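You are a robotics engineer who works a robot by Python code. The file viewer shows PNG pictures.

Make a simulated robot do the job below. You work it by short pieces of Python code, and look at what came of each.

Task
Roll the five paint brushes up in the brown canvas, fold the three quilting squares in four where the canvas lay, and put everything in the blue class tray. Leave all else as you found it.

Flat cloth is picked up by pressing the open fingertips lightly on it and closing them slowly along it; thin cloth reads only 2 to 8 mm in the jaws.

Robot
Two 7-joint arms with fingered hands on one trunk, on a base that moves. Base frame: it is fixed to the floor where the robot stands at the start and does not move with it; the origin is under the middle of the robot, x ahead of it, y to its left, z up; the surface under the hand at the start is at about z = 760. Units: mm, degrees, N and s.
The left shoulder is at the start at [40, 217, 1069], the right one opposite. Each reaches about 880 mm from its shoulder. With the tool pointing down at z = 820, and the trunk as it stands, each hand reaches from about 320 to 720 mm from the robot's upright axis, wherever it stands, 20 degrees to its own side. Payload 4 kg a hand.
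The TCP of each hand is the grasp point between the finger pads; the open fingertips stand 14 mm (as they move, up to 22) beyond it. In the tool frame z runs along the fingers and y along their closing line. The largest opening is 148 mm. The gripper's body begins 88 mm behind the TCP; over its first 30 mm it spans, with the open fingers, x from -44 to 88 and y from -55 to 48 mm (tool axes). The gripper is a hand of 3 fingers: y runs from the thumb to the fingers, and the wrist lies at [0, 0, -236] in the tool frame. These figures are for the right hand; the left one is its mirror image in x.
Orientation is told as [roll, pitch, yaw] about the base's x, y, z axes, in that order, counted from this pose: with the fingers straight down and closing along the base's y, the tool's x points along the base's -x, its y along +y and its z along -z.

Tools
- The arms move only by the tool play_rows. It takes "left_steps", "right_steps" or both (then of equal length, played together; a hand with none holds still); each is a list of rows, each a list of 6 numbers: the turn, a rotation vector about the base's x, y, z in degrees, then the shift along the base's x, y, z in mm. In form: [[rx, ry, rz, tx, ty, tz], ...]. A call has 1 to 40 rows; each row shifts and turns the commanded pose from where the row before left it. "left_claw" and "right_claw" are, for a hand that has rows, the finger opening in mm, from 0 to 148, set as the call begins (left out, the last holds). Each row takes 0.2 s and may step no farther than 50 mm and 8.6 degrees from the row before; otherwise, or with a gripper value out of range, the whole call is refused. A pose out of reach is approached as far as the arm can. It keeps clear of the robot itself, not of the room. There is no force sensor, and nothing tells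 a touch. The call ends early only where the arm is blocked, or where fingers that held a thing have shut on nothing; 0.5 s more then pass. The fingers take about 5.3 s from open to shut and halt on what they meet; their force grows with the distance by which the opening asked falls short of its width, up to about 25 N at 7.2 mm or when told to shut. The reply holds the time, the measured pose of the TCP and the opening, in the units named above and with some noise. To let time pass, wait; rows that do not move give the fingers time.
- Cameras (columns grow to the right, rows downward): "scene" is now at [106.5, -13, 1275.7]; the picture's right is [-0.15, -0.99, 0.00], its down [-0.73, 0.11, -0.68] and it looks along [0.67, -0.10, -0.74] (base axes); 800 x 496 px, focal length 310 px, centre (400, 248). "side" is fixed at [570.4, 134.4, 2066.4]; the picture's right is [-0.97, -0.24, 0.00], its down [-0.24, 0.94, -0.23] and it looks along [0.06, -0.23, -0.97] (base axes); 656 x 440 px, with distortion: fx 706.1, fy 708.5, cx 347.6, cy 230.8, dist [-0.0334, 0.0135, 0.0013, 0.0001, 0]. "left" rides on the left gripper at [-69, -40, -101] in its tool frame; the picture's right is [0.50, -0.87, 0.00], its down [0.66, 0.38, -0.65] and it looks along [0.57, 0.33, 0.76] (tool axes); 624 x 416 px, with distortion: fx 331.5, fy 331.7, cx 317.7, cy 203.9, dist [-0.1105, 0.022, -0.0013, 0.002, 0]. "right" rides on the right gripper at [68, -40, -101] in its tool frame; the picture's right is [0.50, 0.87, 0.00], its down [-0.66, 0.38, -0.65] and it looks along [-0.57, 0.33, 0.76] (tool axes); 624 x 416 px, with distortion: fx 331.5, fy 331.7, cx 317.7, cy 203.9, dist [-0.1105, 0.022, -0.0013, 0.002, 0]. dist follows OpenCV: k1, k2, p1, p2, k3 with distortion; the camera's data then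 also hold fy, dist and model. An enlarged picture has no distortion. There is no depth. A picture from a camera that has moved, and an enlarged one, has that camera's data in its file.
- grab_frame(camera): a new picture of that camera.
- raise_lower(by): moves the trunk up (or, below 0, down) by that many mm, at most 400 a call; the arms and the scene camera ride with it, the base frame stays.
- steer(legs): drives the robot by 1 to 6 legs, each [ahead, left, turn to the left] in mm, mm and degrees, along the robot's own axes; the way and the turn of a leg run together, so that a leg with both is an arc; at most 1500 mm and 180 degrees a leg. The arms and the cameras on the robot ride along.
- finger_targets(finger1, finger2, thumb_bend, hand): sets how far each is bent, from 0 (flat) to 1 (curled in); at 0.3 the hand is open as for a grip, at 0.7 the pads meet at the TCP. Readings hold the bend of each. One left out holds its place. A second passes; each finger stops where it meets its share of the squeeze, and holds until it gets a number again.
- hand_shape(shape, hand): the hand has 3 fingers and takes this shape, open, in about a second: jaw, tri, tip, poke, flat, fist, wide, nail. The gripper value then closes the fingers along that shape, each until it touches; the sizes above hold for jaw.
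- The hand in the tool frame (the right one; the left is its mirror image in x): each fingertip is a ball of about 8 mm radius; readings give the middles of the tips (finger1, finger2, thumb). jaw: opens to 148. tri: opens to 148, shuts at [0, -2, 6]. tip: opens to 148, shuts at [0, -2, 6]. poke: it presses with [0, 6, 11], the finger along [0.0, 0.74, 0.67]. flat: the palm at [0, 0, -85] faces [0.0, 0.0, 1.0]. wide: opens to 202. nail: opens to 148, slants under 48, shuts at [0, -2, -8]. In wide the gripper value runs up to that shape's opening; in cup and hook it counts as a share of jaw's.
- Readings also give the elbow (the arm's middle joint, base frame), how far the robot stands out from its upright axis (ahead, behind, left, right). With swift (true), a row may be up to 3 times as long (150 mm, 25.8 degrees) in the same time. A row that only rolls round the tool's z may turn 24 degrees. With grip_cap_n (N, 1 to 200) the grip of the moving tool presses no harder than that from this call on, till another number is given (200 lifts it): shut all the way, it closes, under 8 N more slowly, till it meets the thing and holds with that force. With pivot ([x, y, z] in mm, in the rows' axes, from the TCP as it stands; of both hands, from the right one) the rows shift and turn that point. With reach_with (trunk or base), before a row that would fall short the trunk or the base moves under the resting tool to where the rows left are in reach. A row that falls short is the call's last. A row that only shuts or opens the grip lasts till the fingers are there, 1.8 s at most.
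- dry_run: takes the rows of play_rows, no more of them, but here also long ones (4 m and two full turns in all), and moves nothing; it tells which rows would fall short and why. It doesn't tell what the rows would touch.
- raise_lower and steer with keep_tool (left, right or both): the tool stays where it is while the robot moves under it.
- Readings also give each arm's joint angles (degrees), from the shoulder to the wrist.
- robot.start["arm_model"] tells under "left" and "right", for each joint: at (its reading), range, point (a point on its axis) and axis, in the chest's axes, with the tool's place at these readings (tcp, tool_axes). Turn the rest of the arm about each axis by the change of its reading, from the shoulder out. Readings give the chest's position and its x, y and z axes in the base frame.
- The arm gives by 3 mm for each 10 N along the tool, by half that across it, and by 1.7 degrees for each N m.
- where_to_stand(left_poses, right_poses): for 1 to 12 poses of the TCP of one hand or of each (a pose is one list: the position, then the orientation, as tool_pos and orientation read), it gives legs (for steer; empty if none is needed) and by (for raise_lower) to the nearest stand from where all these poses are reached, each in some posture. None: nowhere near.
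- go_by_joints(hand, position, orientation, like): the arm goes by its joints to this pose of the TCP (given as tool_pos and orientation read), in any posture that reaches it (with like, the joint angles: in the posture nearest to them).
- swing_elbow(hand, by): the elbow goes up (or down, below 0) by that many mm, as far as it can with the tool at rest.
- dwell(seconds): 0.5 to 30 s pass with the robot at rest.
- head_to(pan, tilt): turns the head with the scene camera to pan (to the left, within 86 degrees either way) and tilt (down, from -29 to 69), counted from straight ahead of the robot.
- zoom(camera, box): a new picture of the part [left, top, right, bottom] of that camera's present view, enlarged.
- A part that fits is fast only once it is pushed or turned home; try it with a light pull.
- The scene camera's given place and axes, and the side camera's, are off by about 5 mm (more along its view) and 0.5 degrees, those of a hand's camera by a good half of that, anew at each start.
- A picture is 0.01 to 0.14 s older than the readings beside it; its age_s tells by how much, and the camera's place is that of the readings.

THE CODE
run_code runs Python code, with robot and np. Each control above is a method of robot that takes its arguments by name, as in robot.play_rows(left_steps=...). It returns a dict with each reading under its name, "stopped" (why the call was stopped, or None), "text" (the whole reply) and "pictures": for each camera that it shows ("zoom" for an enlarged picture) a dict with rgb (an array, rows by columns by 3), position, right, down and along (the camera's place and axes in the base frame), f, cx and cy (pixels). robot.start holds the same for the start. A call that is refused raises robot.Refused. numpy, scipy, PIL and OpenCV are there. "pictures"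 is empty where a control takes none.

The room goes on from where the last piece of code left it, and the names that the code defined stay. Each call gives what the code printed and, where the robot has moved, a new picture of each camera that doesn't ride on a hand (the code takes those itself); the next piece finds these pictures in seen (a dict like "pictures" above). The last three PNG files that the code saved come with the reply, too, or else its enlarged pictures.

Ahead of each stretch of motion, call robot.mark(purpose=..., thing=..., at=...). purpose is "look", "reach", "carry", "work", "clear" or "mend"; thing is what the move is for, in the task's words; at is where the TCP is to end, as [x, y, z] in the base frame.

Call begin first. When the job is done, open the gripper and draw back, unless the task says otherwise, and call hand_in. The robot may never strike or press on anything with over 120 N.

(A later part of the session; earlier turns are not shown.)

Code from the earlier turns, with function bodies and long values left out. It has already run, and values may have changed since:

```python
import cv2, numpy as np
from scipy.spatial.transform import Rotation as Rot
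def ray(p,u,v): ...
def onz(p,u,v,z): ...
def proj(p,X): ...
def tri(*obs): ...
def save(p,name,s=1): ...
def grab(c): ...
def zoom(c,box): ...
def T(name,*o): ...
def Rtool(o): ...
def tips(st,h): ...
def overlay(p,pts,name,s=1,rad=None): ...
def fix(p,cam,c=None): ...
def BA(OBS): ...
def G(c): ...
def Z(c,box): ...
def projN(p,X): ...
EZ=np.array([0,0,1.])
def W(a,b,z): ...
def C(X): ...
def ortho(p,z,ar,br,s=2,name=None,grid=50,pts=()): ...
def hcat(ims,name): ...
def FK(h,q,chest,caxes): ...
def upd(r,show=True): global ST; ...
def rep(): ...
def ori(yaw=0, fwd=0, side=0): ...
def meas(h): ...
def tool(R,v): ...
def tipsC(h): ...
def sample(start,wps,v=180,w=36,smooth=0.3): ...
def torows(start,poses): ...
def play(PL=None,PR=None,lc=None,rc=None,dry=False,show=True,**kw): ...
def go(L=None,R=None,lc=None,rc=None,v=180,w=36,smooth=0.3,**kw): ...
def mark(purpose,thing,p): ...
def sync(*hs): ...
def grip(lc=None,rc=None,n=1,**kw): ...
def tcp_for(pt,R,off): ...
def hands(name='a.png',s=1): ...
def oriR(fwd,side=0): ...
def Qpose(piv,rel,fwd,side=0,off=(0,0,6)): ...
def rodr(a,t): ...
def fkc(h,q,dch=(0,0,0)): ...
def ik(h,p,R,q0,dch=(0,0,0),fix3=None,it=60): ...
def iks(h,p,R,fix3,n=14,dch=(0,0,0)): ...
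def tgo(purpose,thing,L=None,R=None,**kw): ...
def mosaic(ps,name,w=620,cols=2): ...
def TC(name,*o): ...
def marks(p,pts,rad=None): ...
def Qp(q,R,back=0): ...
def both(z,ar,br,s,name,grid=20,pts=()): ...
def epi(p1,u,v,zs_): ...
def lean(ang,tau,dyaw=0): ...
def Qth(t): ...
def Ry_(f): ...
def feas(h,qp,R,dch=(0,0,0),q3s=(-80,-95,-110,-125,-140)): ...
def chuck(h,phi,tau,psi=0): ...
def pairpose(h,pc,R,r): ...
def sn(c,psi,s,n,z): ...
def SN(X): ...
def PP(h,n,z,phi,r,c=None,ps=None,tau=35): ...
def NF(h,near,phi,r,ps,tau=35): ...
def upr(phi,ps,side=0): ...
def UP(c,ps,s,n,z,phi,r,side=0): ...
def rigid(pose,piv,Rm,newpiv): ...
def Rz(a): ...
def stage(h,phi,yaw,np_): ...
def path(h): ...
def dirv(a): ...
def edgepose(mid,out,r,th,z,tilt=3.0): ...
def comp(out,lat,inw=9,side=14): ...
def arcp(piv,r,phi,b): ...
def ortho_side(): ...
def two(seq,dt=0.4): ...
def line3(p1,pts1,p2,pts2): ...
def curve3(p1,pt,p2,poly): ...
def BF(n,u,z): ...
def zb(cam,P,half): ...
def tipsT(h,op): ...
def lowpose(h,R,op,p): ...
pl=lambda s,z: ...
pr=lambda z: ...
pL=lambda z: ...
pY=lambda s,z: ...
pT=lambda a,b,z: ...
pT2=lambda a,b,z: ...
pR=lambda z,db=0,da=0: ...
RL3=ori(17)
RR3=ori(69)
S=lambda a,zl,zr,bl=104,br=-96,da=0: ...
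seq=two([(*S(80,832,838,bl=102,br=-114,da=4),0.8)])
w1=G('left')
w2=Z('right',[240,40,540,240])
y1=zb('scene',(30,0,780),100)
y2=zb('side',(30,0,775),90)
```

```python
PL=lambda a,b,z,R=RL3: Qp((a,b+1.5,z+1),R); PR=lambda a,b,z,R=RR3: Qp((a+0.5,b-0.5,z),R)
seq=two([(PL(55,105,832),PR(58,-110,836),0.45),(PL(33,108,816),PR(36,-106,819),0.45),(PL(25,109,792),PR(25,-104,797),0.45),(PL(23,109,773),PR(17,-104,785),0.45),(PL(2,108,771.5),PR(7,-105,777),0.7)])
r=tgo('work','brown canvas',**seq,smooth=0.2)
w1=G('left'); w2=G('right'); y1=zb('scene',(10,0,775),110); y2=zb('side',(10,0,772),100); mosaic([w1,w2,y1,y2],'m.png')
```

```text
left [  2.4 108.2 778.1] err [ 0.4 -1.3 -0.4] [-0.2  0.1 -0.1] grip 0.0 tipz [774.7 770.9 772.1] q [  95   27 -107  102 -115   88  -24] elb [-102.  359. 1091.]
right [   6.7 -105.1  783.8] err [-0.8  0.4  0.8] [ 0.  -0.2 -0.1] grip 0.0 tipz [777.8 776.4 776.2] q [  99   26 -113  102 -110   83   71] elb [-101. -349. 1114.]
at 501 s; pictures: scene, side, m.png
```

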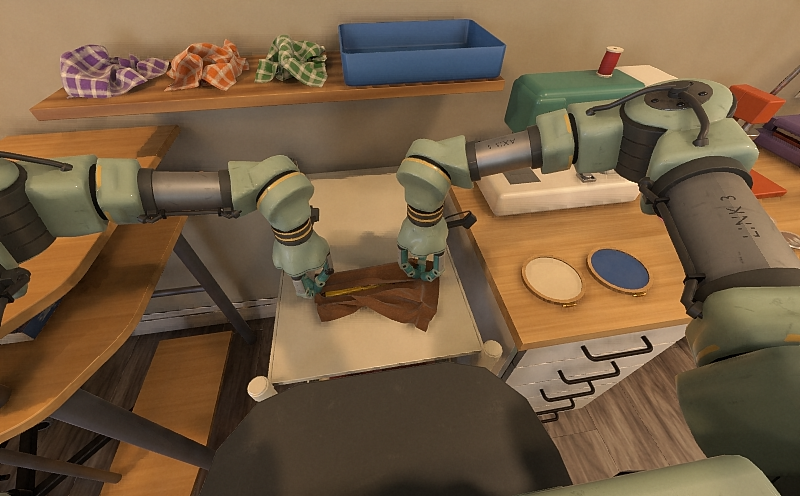

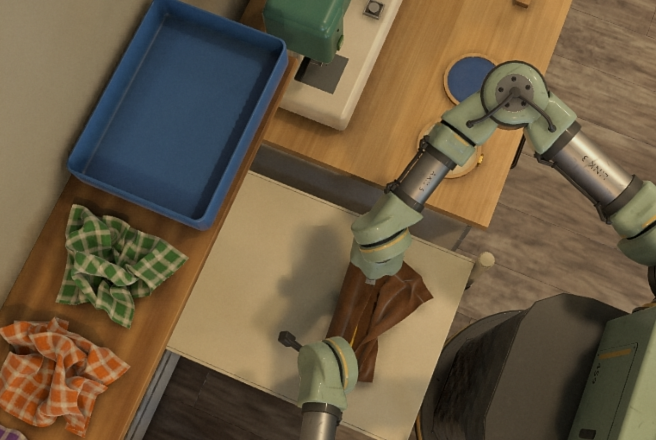

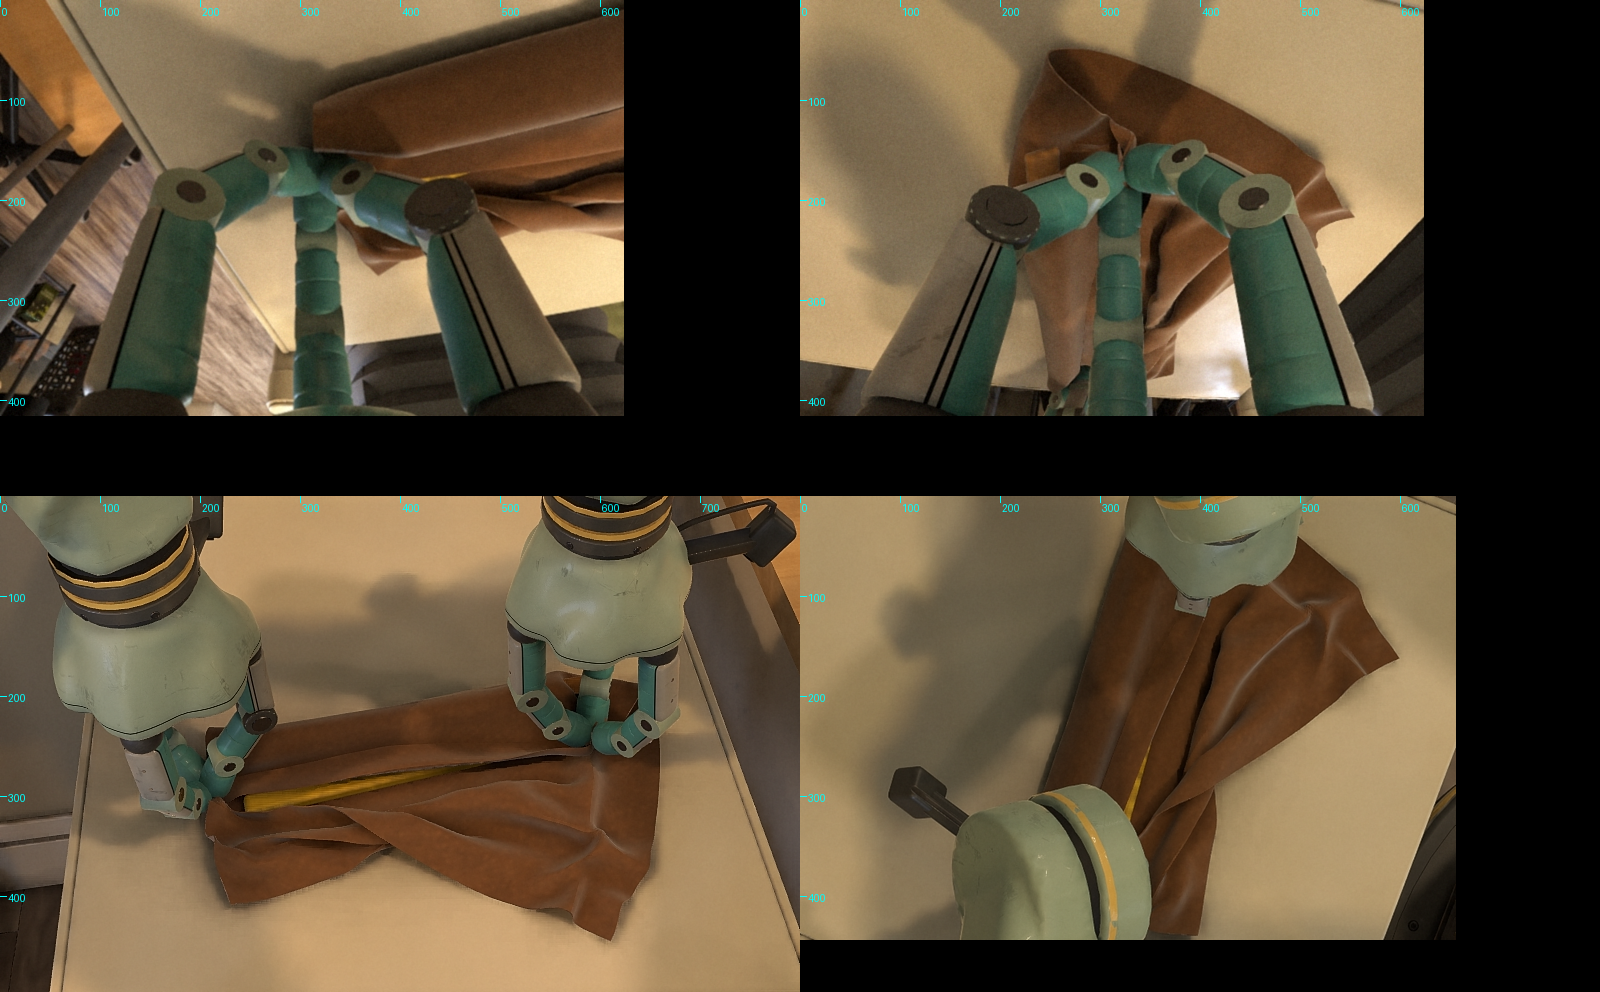

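```python
w2=Z('right',[180,70,390,210]); y1=zb('scene',(50,-105,780),36); y2=zb('scene',(10,90,775),40); w1=Z('left',[240,80,480,240]); mosaic([w2,y1,w1,y2],'m.png')
```

```text
at 501 s; pictures: m.png
```

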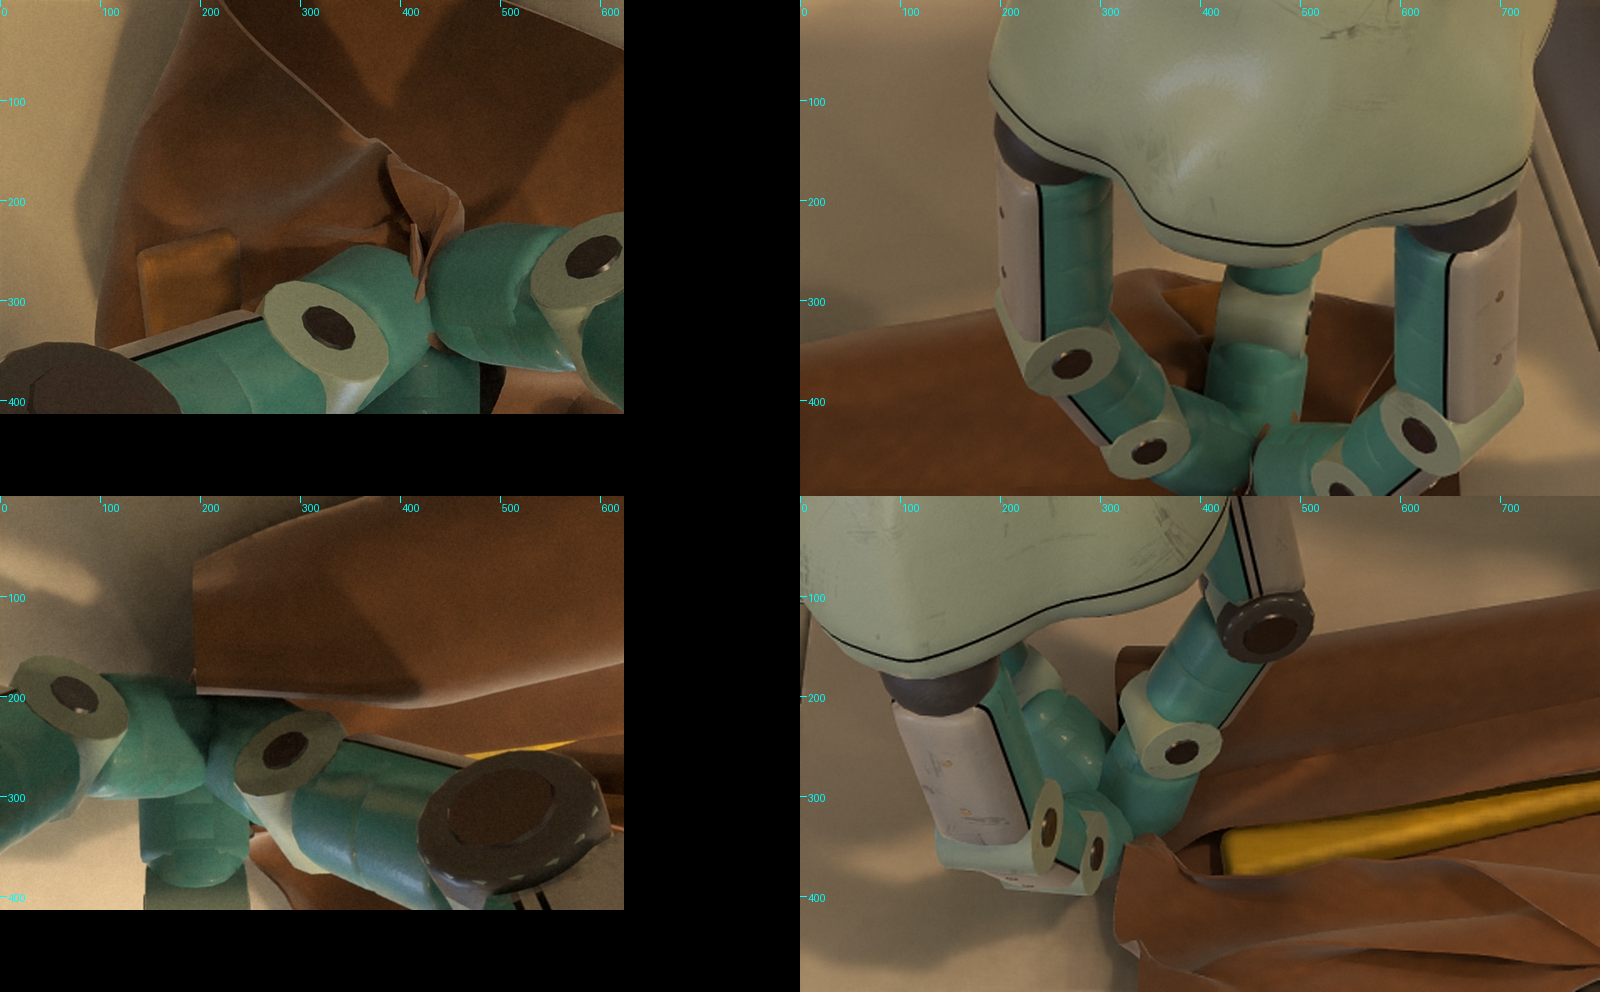

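```python
seq=two([(PL(-12,108,771.5),PR(-3,-106,774),0.7)])
r=tgo('work','brown canvas',**seq,smooth=0.2)
w1=Z('left',[220,40,520,240]); w2=Z('right',[170,30,530,270]); y1=zb('scene',(10,0,775),110); y2=zb('side',(10,0,772),100); mosaic([w1,w2,y1,y2],'m.png')
```

```text
left [-11.9 108.2 777.9] err [ 0.1 -1.3 -0.6] [-0.2  0.1 -0.1] grip 0.0 tipz [774.5 770.7 771.9] q [  95   28 -107  106 -116   88  -22] elb [-104.  363. 1091.]
right [  -3.3 -105.6  781.3] err [-0.8  0.9  1.3] [ 0.1 -0.3 -0.2] grip 0.0 tipz [775.2 773.9 773.7] q [  99   26 -113  104 -111   83   73] elb [-102. -352. 1113.]
at 503 s; pictures: scene, side, m.png
```

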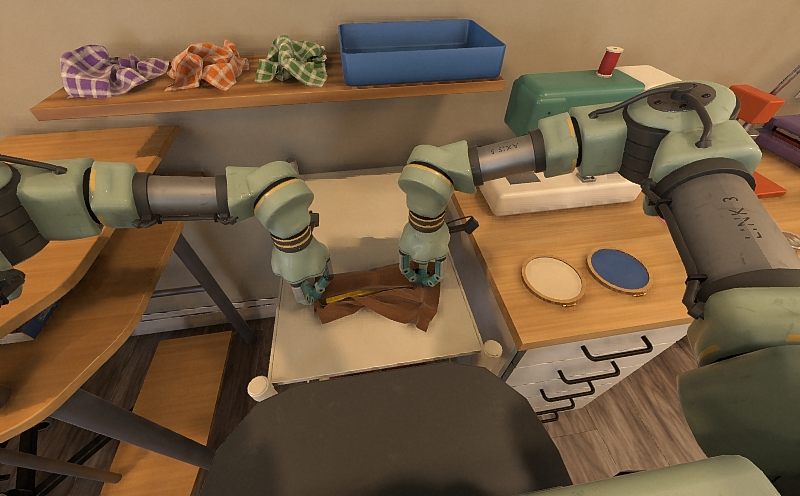

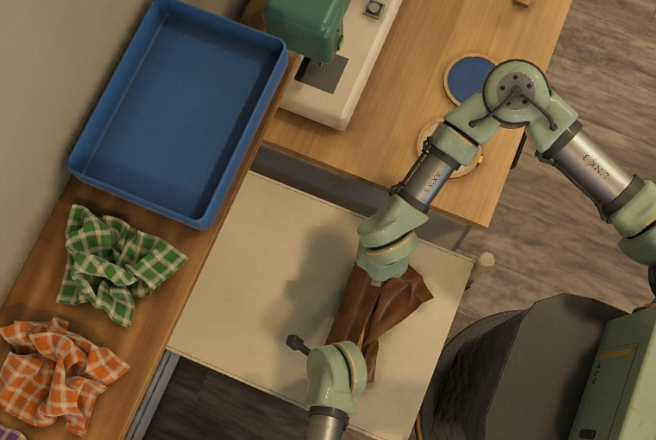

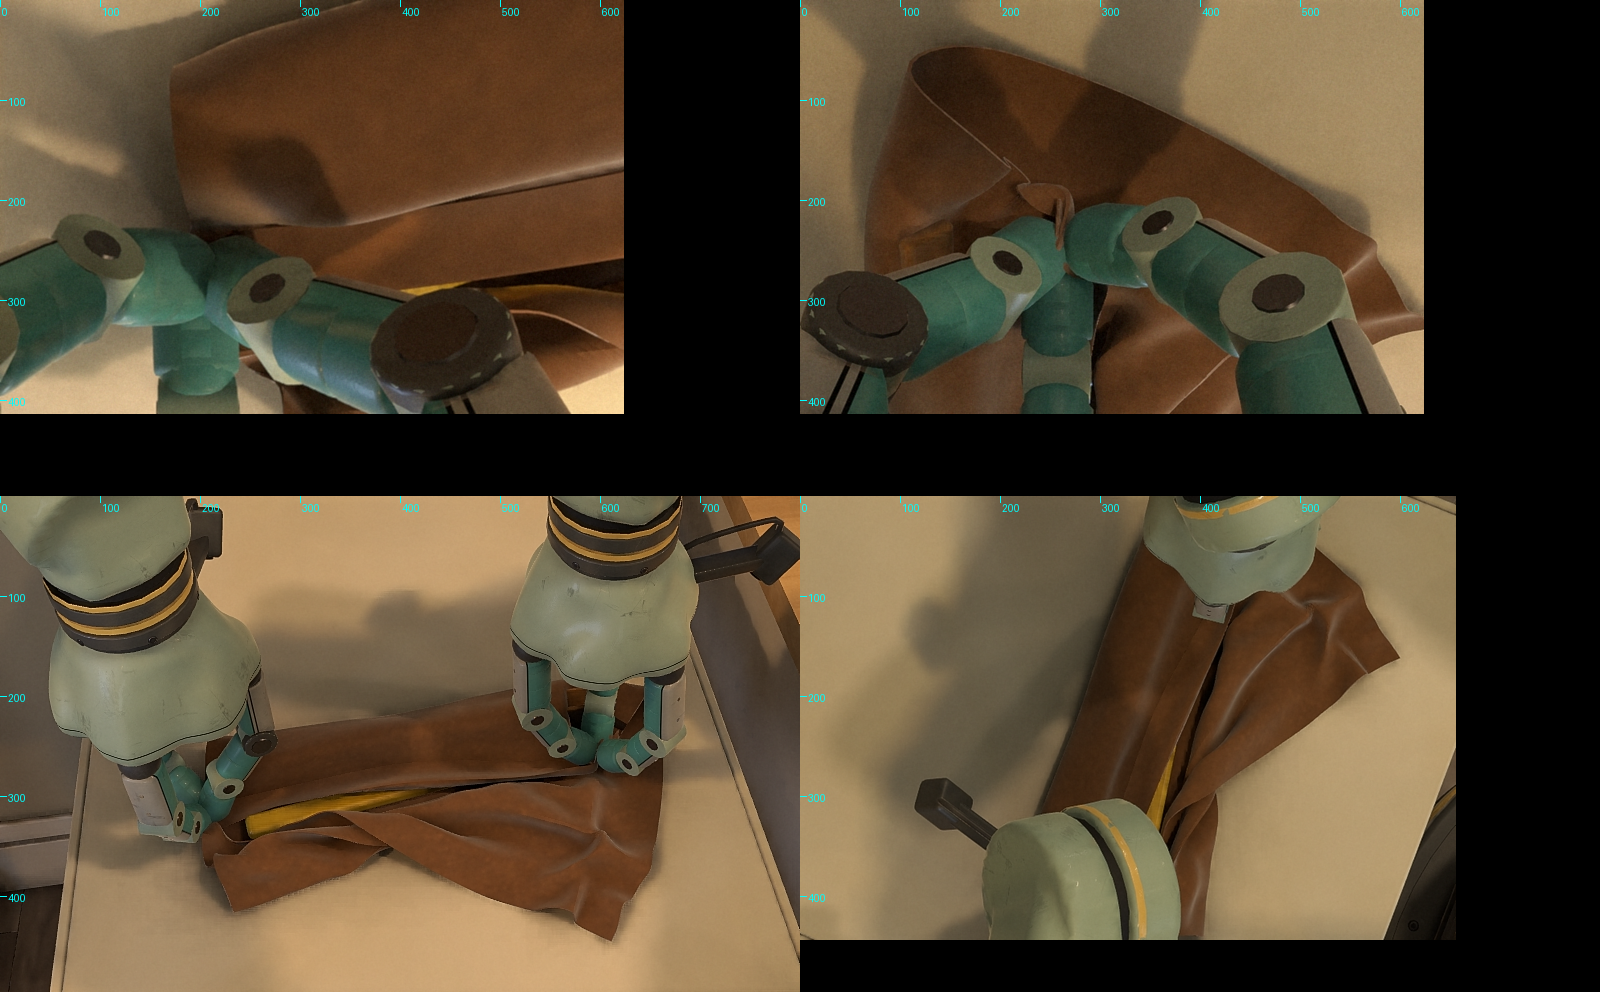

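```python
both(772,(-130,90),(-170,150),2.5,'b.png',grid=20)
y1=zb('scene',(0,30,772),60); y2=zb('side',(0,30,772),50); mosaic([y1,y2],'m.png')
```

```text
at 503 s; pictures: b.png, m.png
```

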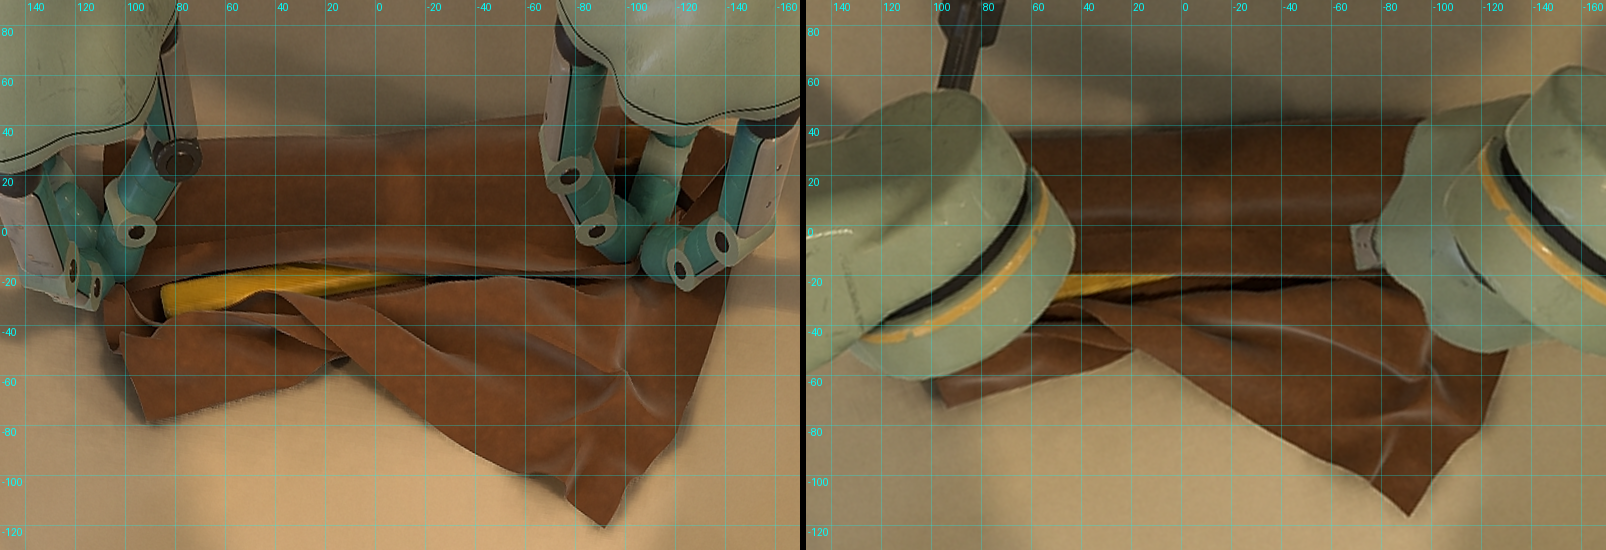

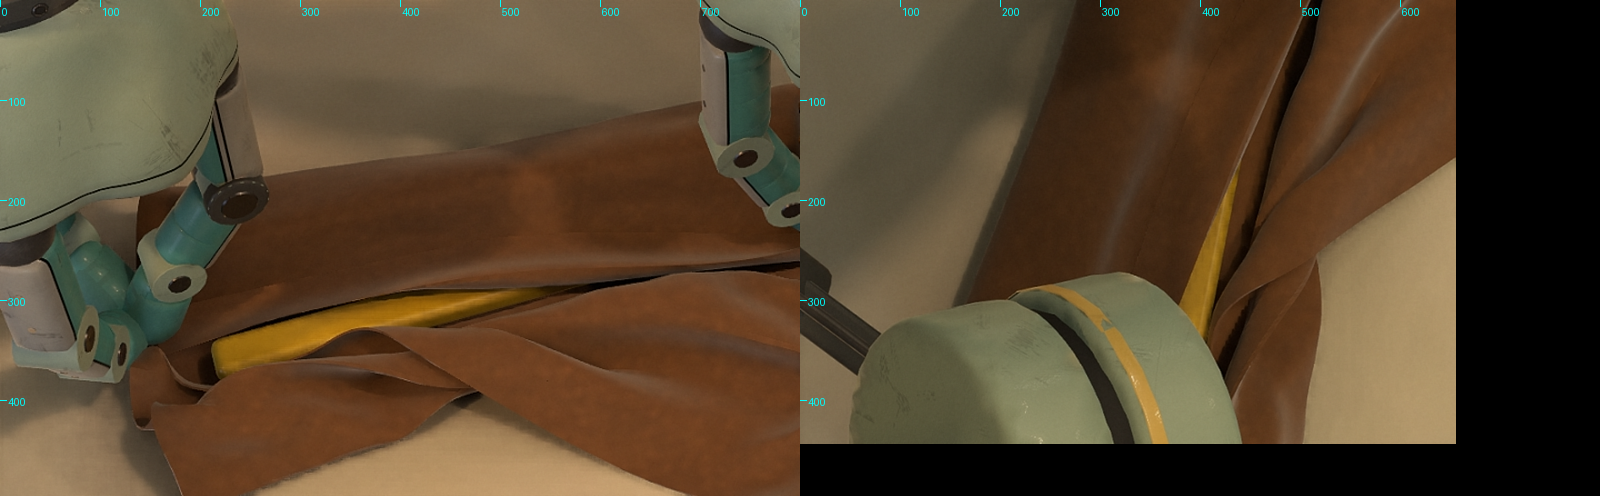

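```python
seq=two([(PL(-16,109,779),PR(-9,-107,779),0.5),(PL(-19,111,783),PR(-12,-108,785),0.45)])
r=tgo('clear','brown canvas',**seq,lc=30,rc=36,smooth=0.15)
RL4,uL=lean(115,16,-120); RR4=ori(42)
seq=two([(PL(-24,114,805),PR(-22,-106,810),0.4),(Qp((-50,112,818),RL4),Qp((-98,-86,815),RR4),1.2)])
r=tgo('reach','tail corners of the brown canvas',**seq)
w1=G('left'); w2=G('right'); y1=zb('scene',(-20,0,775),110); y2=zb('side',(-20,0,772),100); mosaic([w1,w2,y1,y2],'m.png')
```

```text
left [-18.6 111.2 788.4] err [ 0.4 -1.3 -1.6] [-0.3  0.2  0. ] grip 29.9 tipz [781.8 782.7 782.6] q [  96   29 -107  108 -115   89  -21] elb [-107.  369. 1098.]
right [ -12.3 -107.6  790.5] err [-0.8  0.9 -0.5] [ 0.  -0.2 -0.2] grip 36.9 tipz [784.5 784.5 784.8] q [ 100   27 -112  107 -111   84   74] elb [-105. -358. 1119.]
left [-51.2 112.3 821.8] err [-0.5 -1.2 -2. ] [-0.3  0.2  0.2] grip 29.9 tipz [809.  819.4 819.3] q [  88   42  -91  125 -123   87   53] elb [-151.  443. 1059.]
right [-99.1 -85.  821.4] err [-1.1  1.   0.4] [-0.2 -0.2 -0.1] grip 36.9 tipz [815.4 815.3 815.7] q [ 102   27 -107  125 -114   89  118] elb [-106. -355. 1131.]
at 509 s; pictures: scene, side, m.png
```

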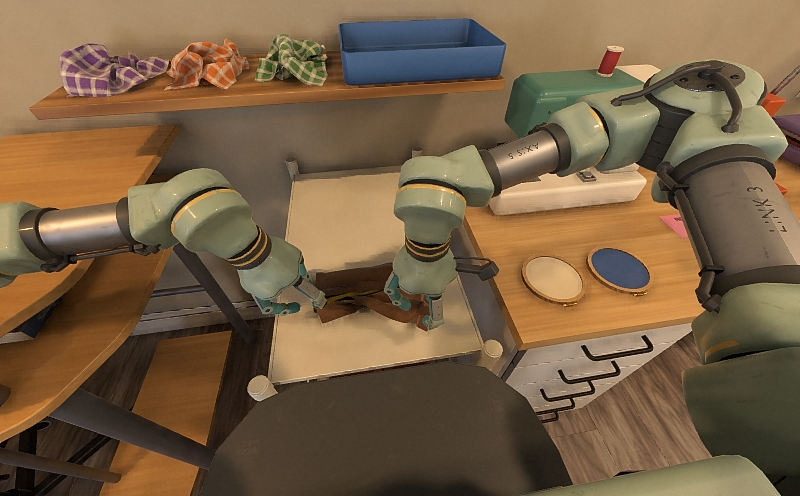

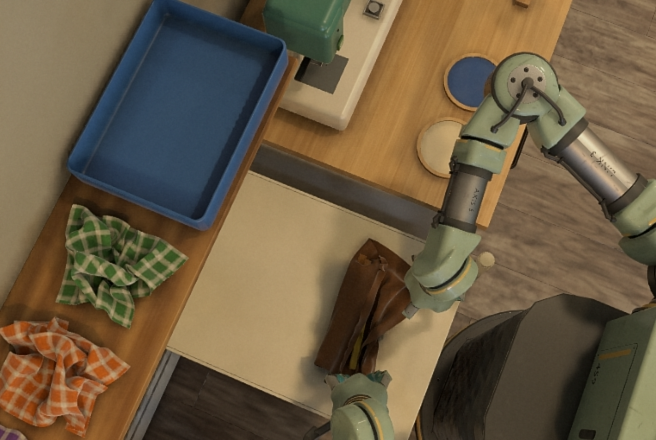

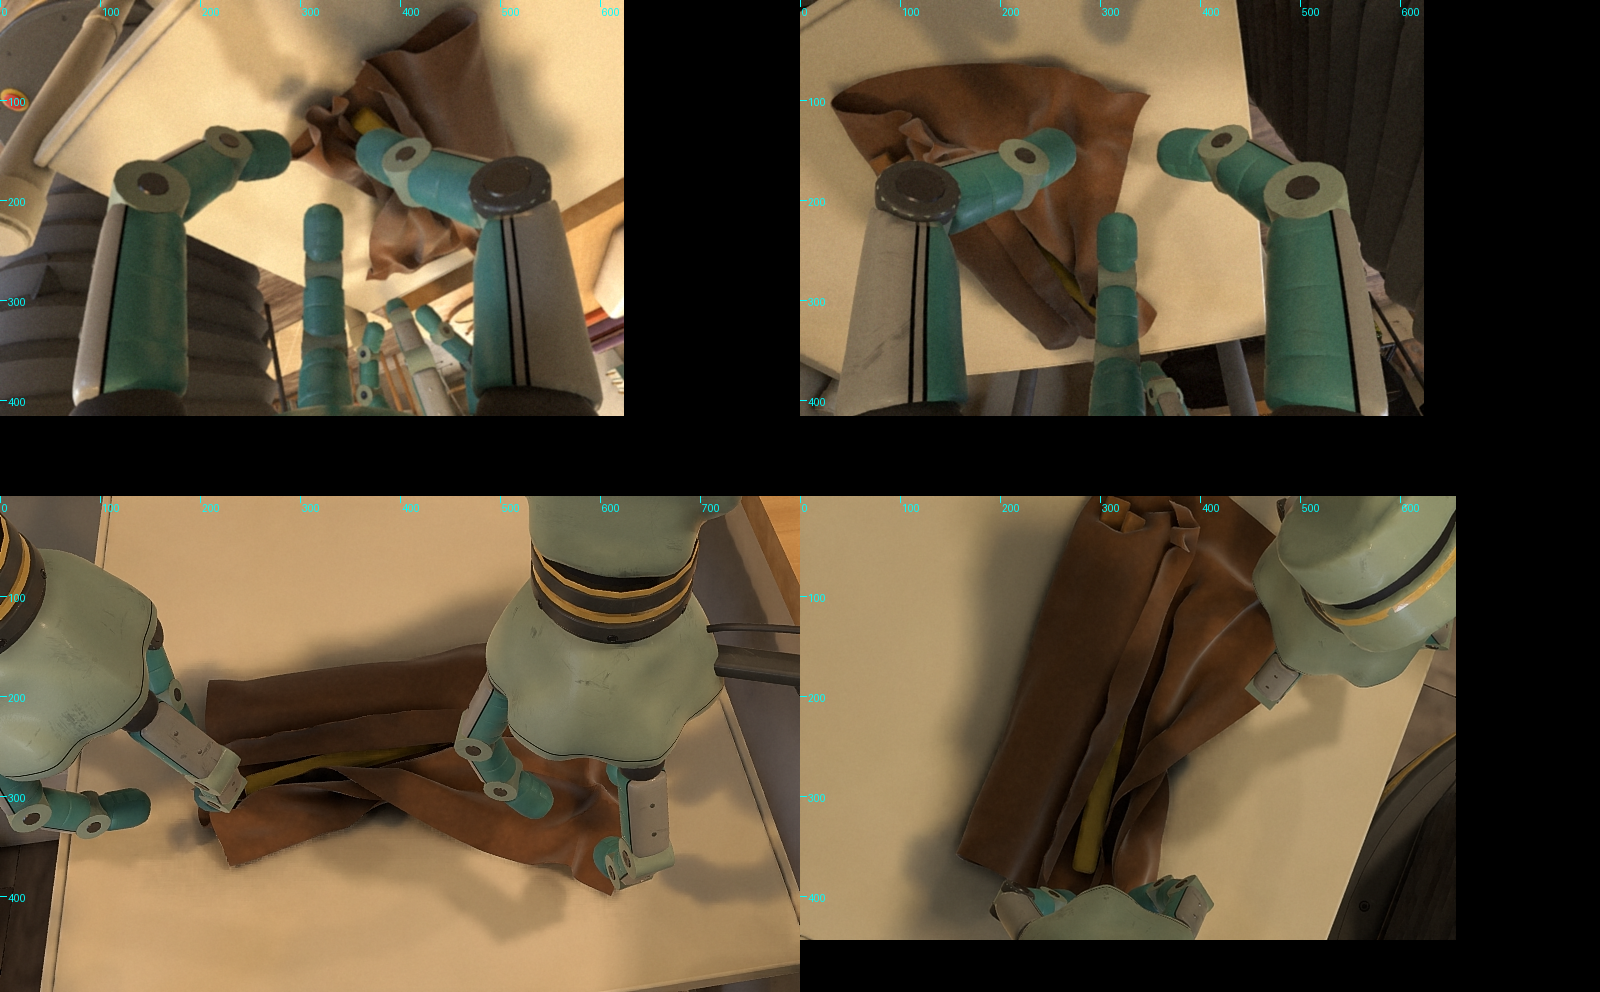

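```python
w1=Z('left',[250,40,460,180]); w2=Z('right',[220,50,430,190]); y1=zb('scene',(-35,90,775),40); y2=zb('side',(-20,60,772),50); mosaic([w1,w2,y1,y2],'m.png')
y3=zb('right',(-20,40,772),100); y4=zb('left',(-100,-80,765),60); mosaic([y3,y4],'m2.png')
```

```text
at 509 s; pictures: m.png, m2.png
```

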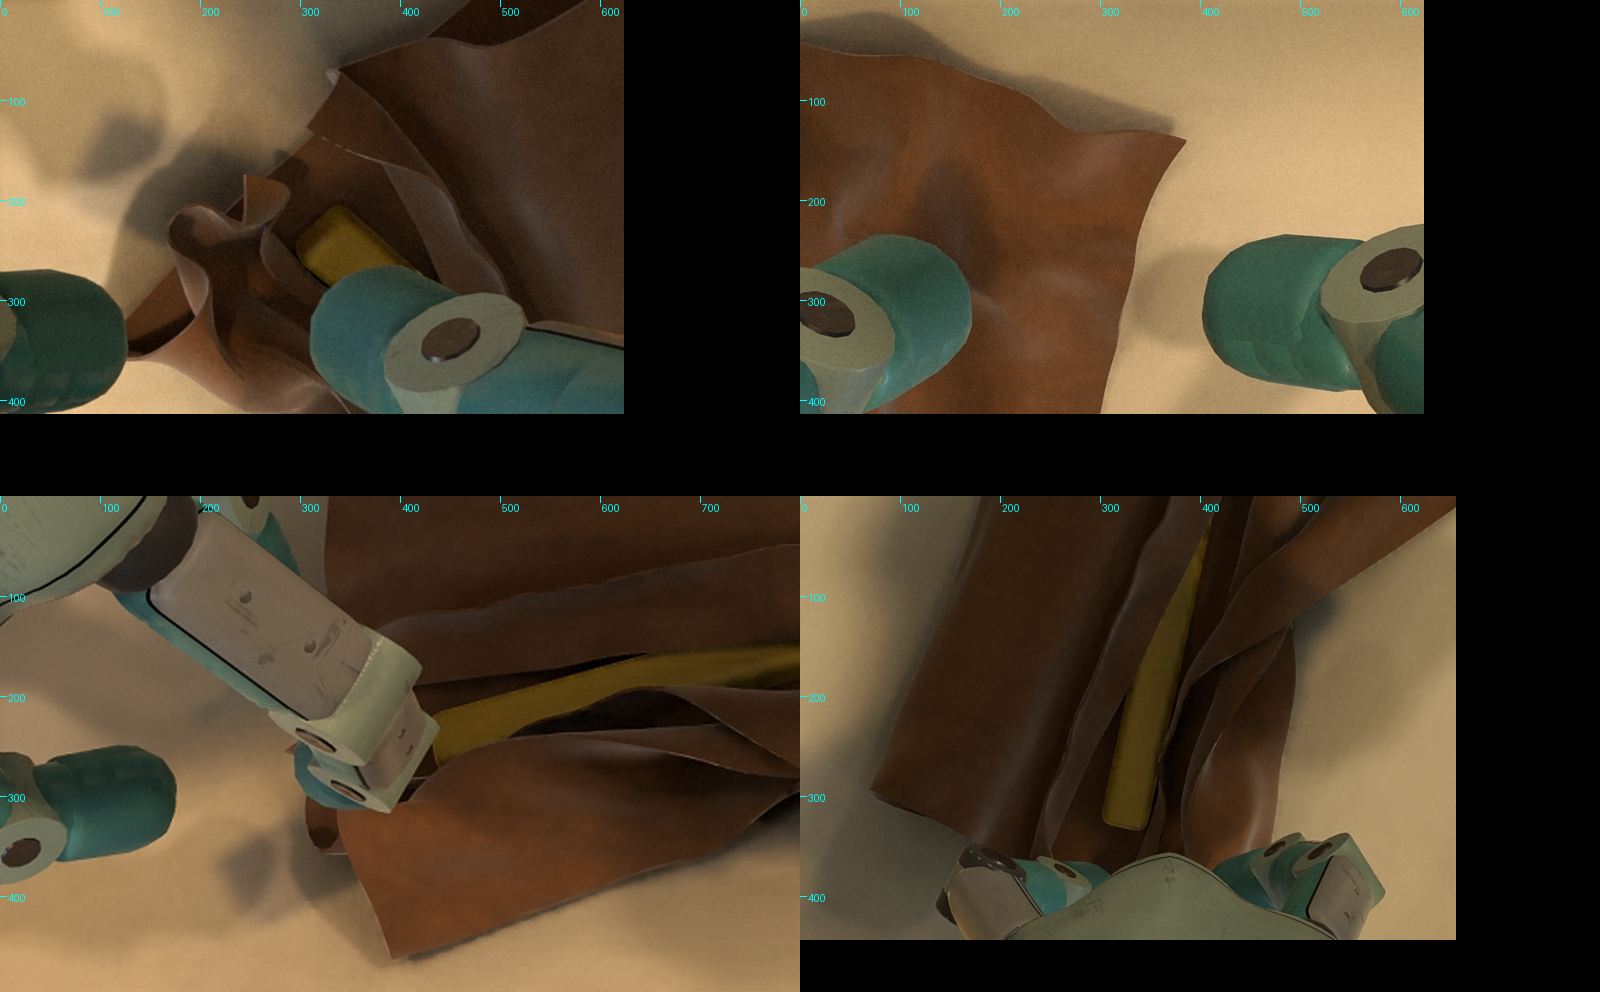

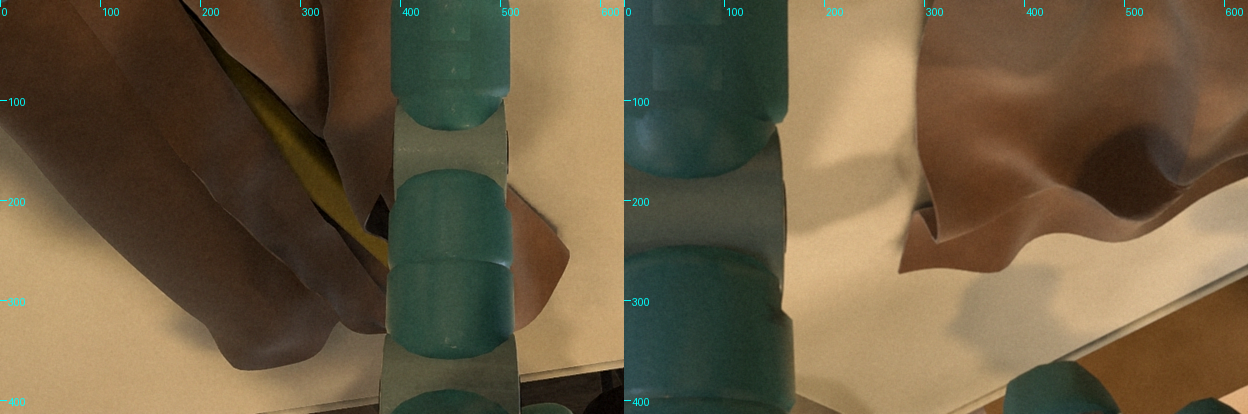

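```python
TC('tailL corner',(w1,245,175),(y1,287,251))
print(curve3(w1,(168,228),y1,[(310,300),(305,325),(310,345),(320,355)]))
print(curve3(w1,(190,207),y1,[(310,300),(305,325),(310,345),(320,355)]))
print(curve3(w1,(197,313),y1,[(338,312),(340,340),(352,365),(392,462)]))
print(curve3(w1,(178,262),y1,[(338,312),(340,340),(352,365),(392,462)]))
TC('fold near',(w1,122,357),(y1,392,463))
TC('yel L',(w1,315,225),(y2,322,329))
TC('tailR corner',(w2,387,140),(y4,275,272))
for uv in [(345,205),(330,270),(305,390),(270,130),(230,95),(150,65),(50,53)]: print(uv,C(onz(w2,*uv,765)))
print('flapL',C(onz(w1,308,130,770)),C(onz(w1,330,72,775)))
ys=zb('scene',(0,60,775),60); TC('far top',(y2,72,294),(ys,*[float(x) for x in proj(ys,W(36.,103.,775.))])) ; save(ys,'z.png',1.3)
```

```text
tailL corner [-31.5 111.3 775.2] [0.2, 0.2]
(np.float64(0.048287424436884975), array([-48.1, 107.9, 769.5]))
(np.float64(0.19860755757465243), array([-42.8, 108.5, 769.2]))
(np.float64(2.5673167009287416), array([-51.3,  99.5, 782.8]))
(np.float64(0.10523697935830284), array([-50.6, 101.5, 770.5]))
fold near [-74.   90.7 767.7] [2.2, 2.2]
yel L [-27.9  86.3 765.6] [0.3, 0.3]
tailR corner [-116.8  -94.2  766.5] [0.9, 0.9]
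(345, 205) [-107.6  -84.2  765. ]
(330, 270) [-101.4  -72.7  765. ]
(305, 390) [-88.5 -47.7 765. ]
(270, 130) [ -99.5 -101.1  765. ]
(230, 95) [ -95.2 -108.6  765. ]
(150, 65) [ -84.7 -117.1  765. ]
(50, 53) [ -70.4 -123.8  765. ]
flapL [-19.3 107.3 770. ] [-11.9 116.9 775. ]
far top [ 38.9 104.3 771.3] [0.5, 0.5]
at 509 s; pictures: z.png
```

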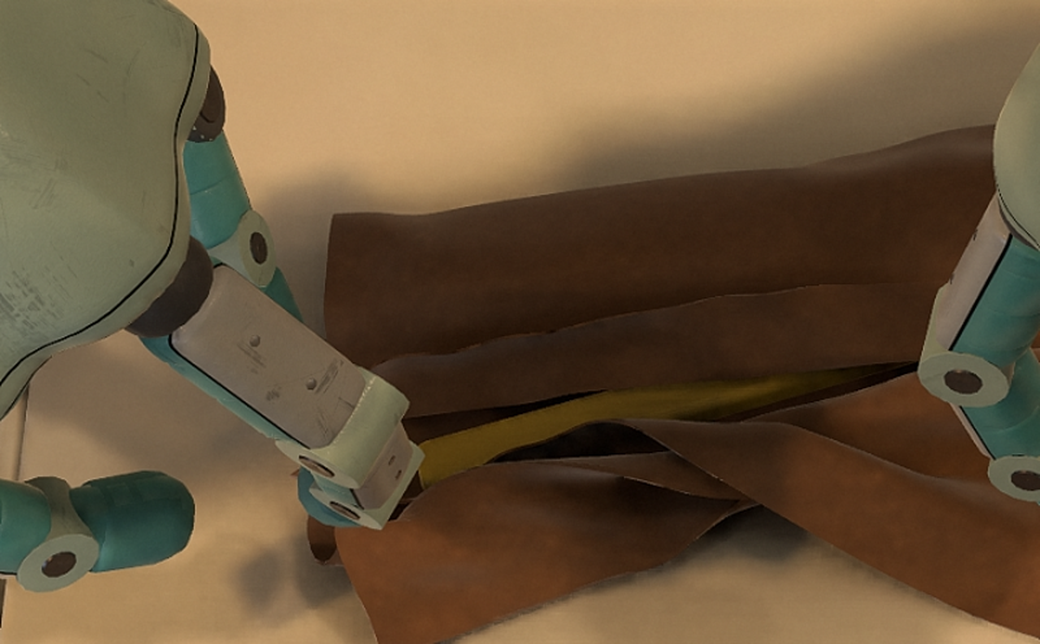

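```python
RL5=Rot.from_rotvec(np.cross(EZ,dirv(120))*np.radians(14))*ori(30)
pR=lambda z: edgepose((-82+1,-84.5-0.8),187,28,-53,z,2.0)
seq=two([(PL(-43,106,798,RL5),pR(792),0.9),(PL(-41,104,783,RL5),pR(774),0.4),(PL(-41,104,774.2,RL5),pR(767.4),0.4)])
r=tgo('reach','tail corners of the brown canvas',**seq,lc=26,rc=41,smooth=0.15)
print(tipsC('left'),tipsC('right'))
w1=Z('left',[200,80,500,280]); w2=Z('right',[200,80,500,280]); y1=zb('scene',(-35,90,775),40); mosaic([w1,w2,y1],'m.png')
```

```text
left [-41.3 105.6 779.4] err [ 0.4 -1.1 -1.6] [-0.1  0.2  0.2] grip 25.7 tipz [770.8 771.2 778.7] q [  90   38 -102  121 -124   79    3] elb [-136.  422. 1065.]
right [-96.2 -86.2 775.5] err [-1.5  0.8  1.6] [-0.1 -0.1 -0.2] grip 40.7 tipz [769.8 769.5 769. ] q [  96   26 -109  122 -118   88  122] elb [-100. -352. 1095.]
[[-29.9 122.3 770.8]
 [-60.2 104.1 771.2]
 [-30.3  86.2 778.7]] [[-123.9  -88.8  769.8]
 [ -86.   -60.1  769.5]
 [ -80.4 -108.3  769. ]]
at 512 s; pictures: scene, side, m.png
```

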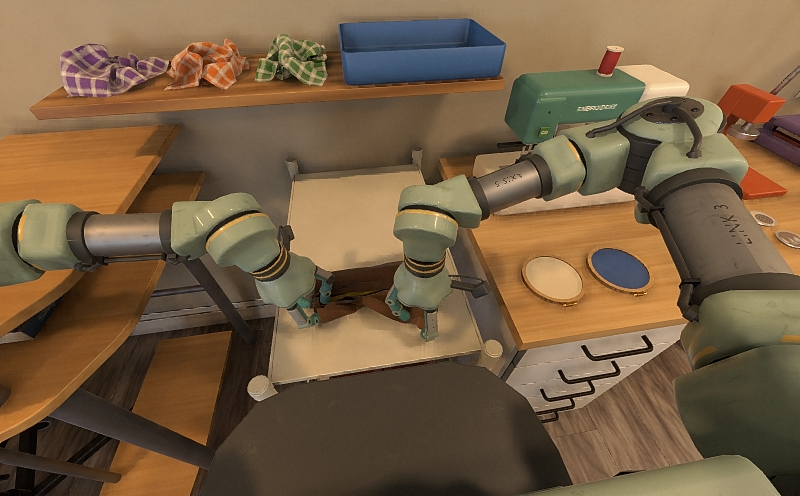

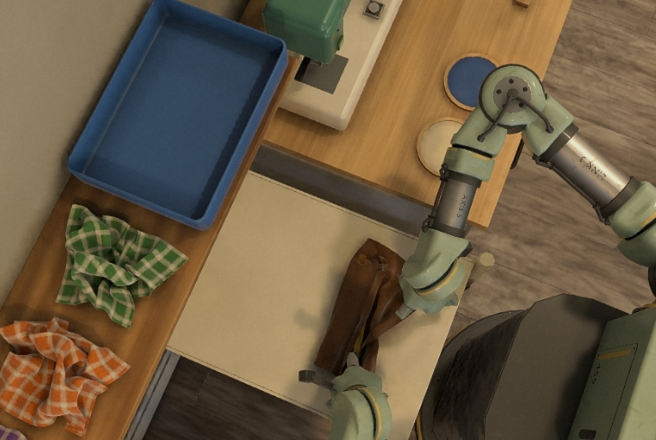

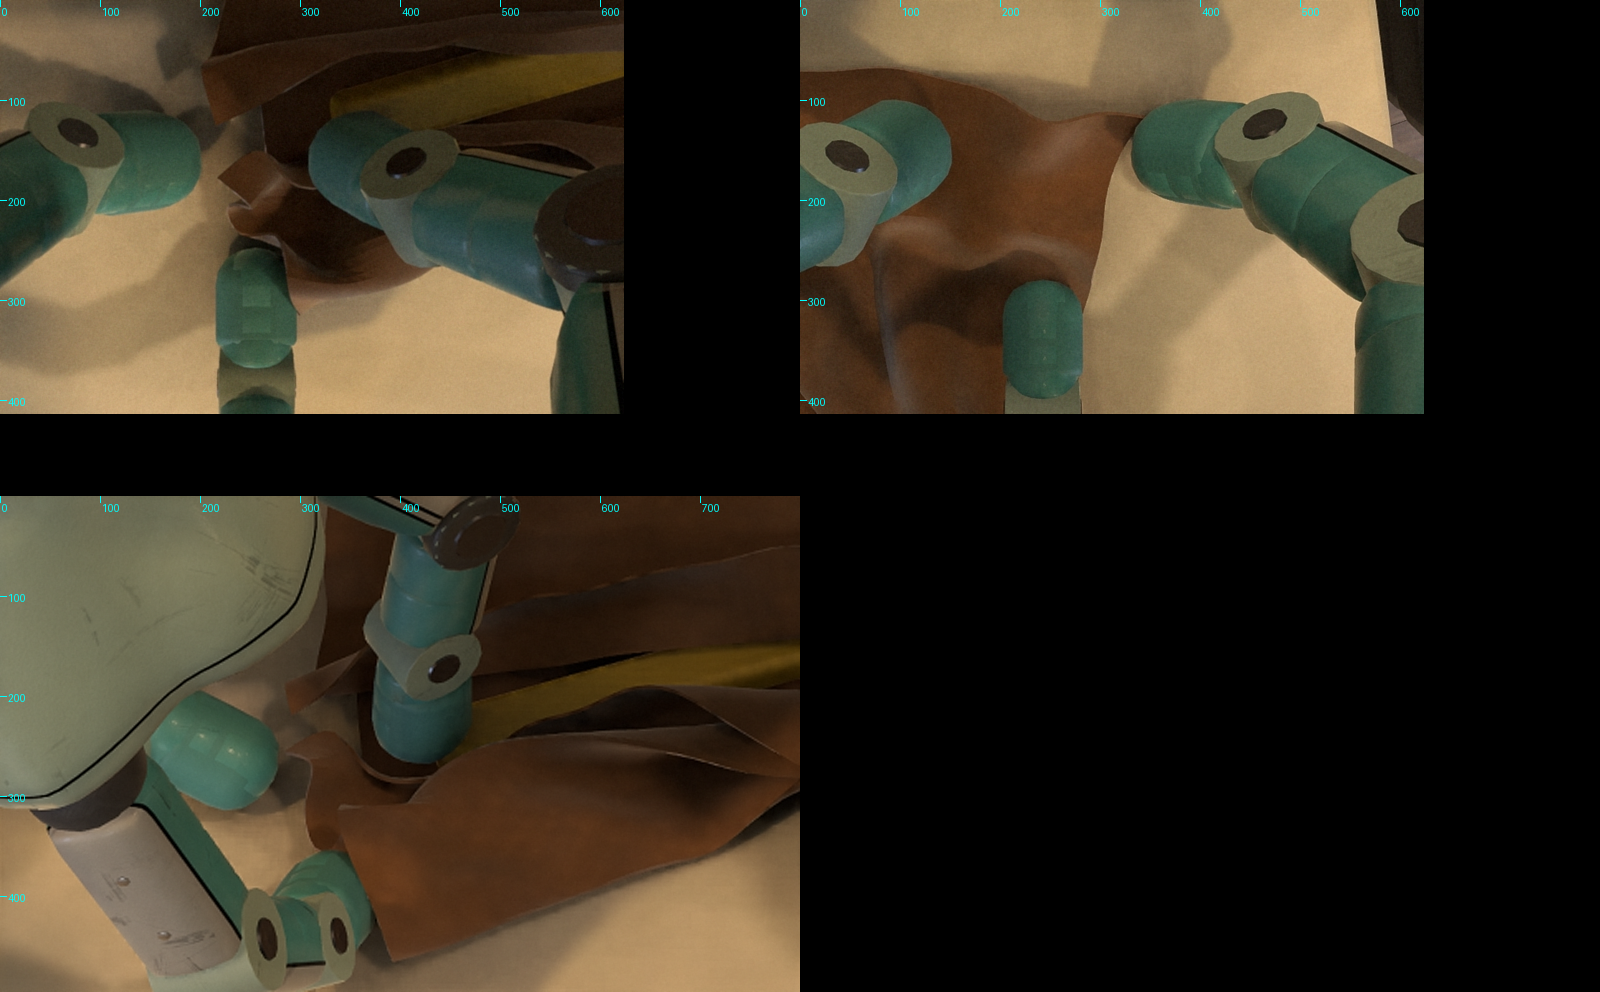

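```python
seq=two([(PL(-41,103,773,RL5),pR(767.4),0.4),(PL(-41,103,773.01,RL5),pR(767.6),1.2)])
r=go(**seq,lc=0,rc=0,smooth=0.1,grip_cap_n=200)
print(tipsC('left'),tipsC('right'))
w1=Z('left',[220,90,460,250]); w2=Z('right',[220,90,460,250]); y1=zb('scene',(-35,90,775),40); y2=zb('scene',(-85,-85,775),40); mosaic([w1,w2,y1,y2],'m.png')
```

```text
left [-42.1 105.1 778.3] err [-0.3 -0.6 -1.5] [-0.1  0.2  0.2] grip 0.0 tipz [771.4 770.1 772.8] q [  90   38 -102  121 -125   79    3] elb [-136.  422. 1064.]
right [-96.  -86.  776.6] err [-1.4  1.   2.5] [-0.2 -0.1 -0.2] grip 0.0 tipz [770.  770.4 770.2] q [  96   26 -109  121 -118   88  122] elb [-100. -352. 1096.]
[[-35.8 108.7 771.4]
 [-45.4 108.2 770.1]
 [-37.   97.6 772.8]] [[-104.9  -86.   770. ]
 [ -94.6  -78.2  770.4]
 [ -92.1  -91.9  770.2]]
at 516 s; pictures: scene, side, m.png
```

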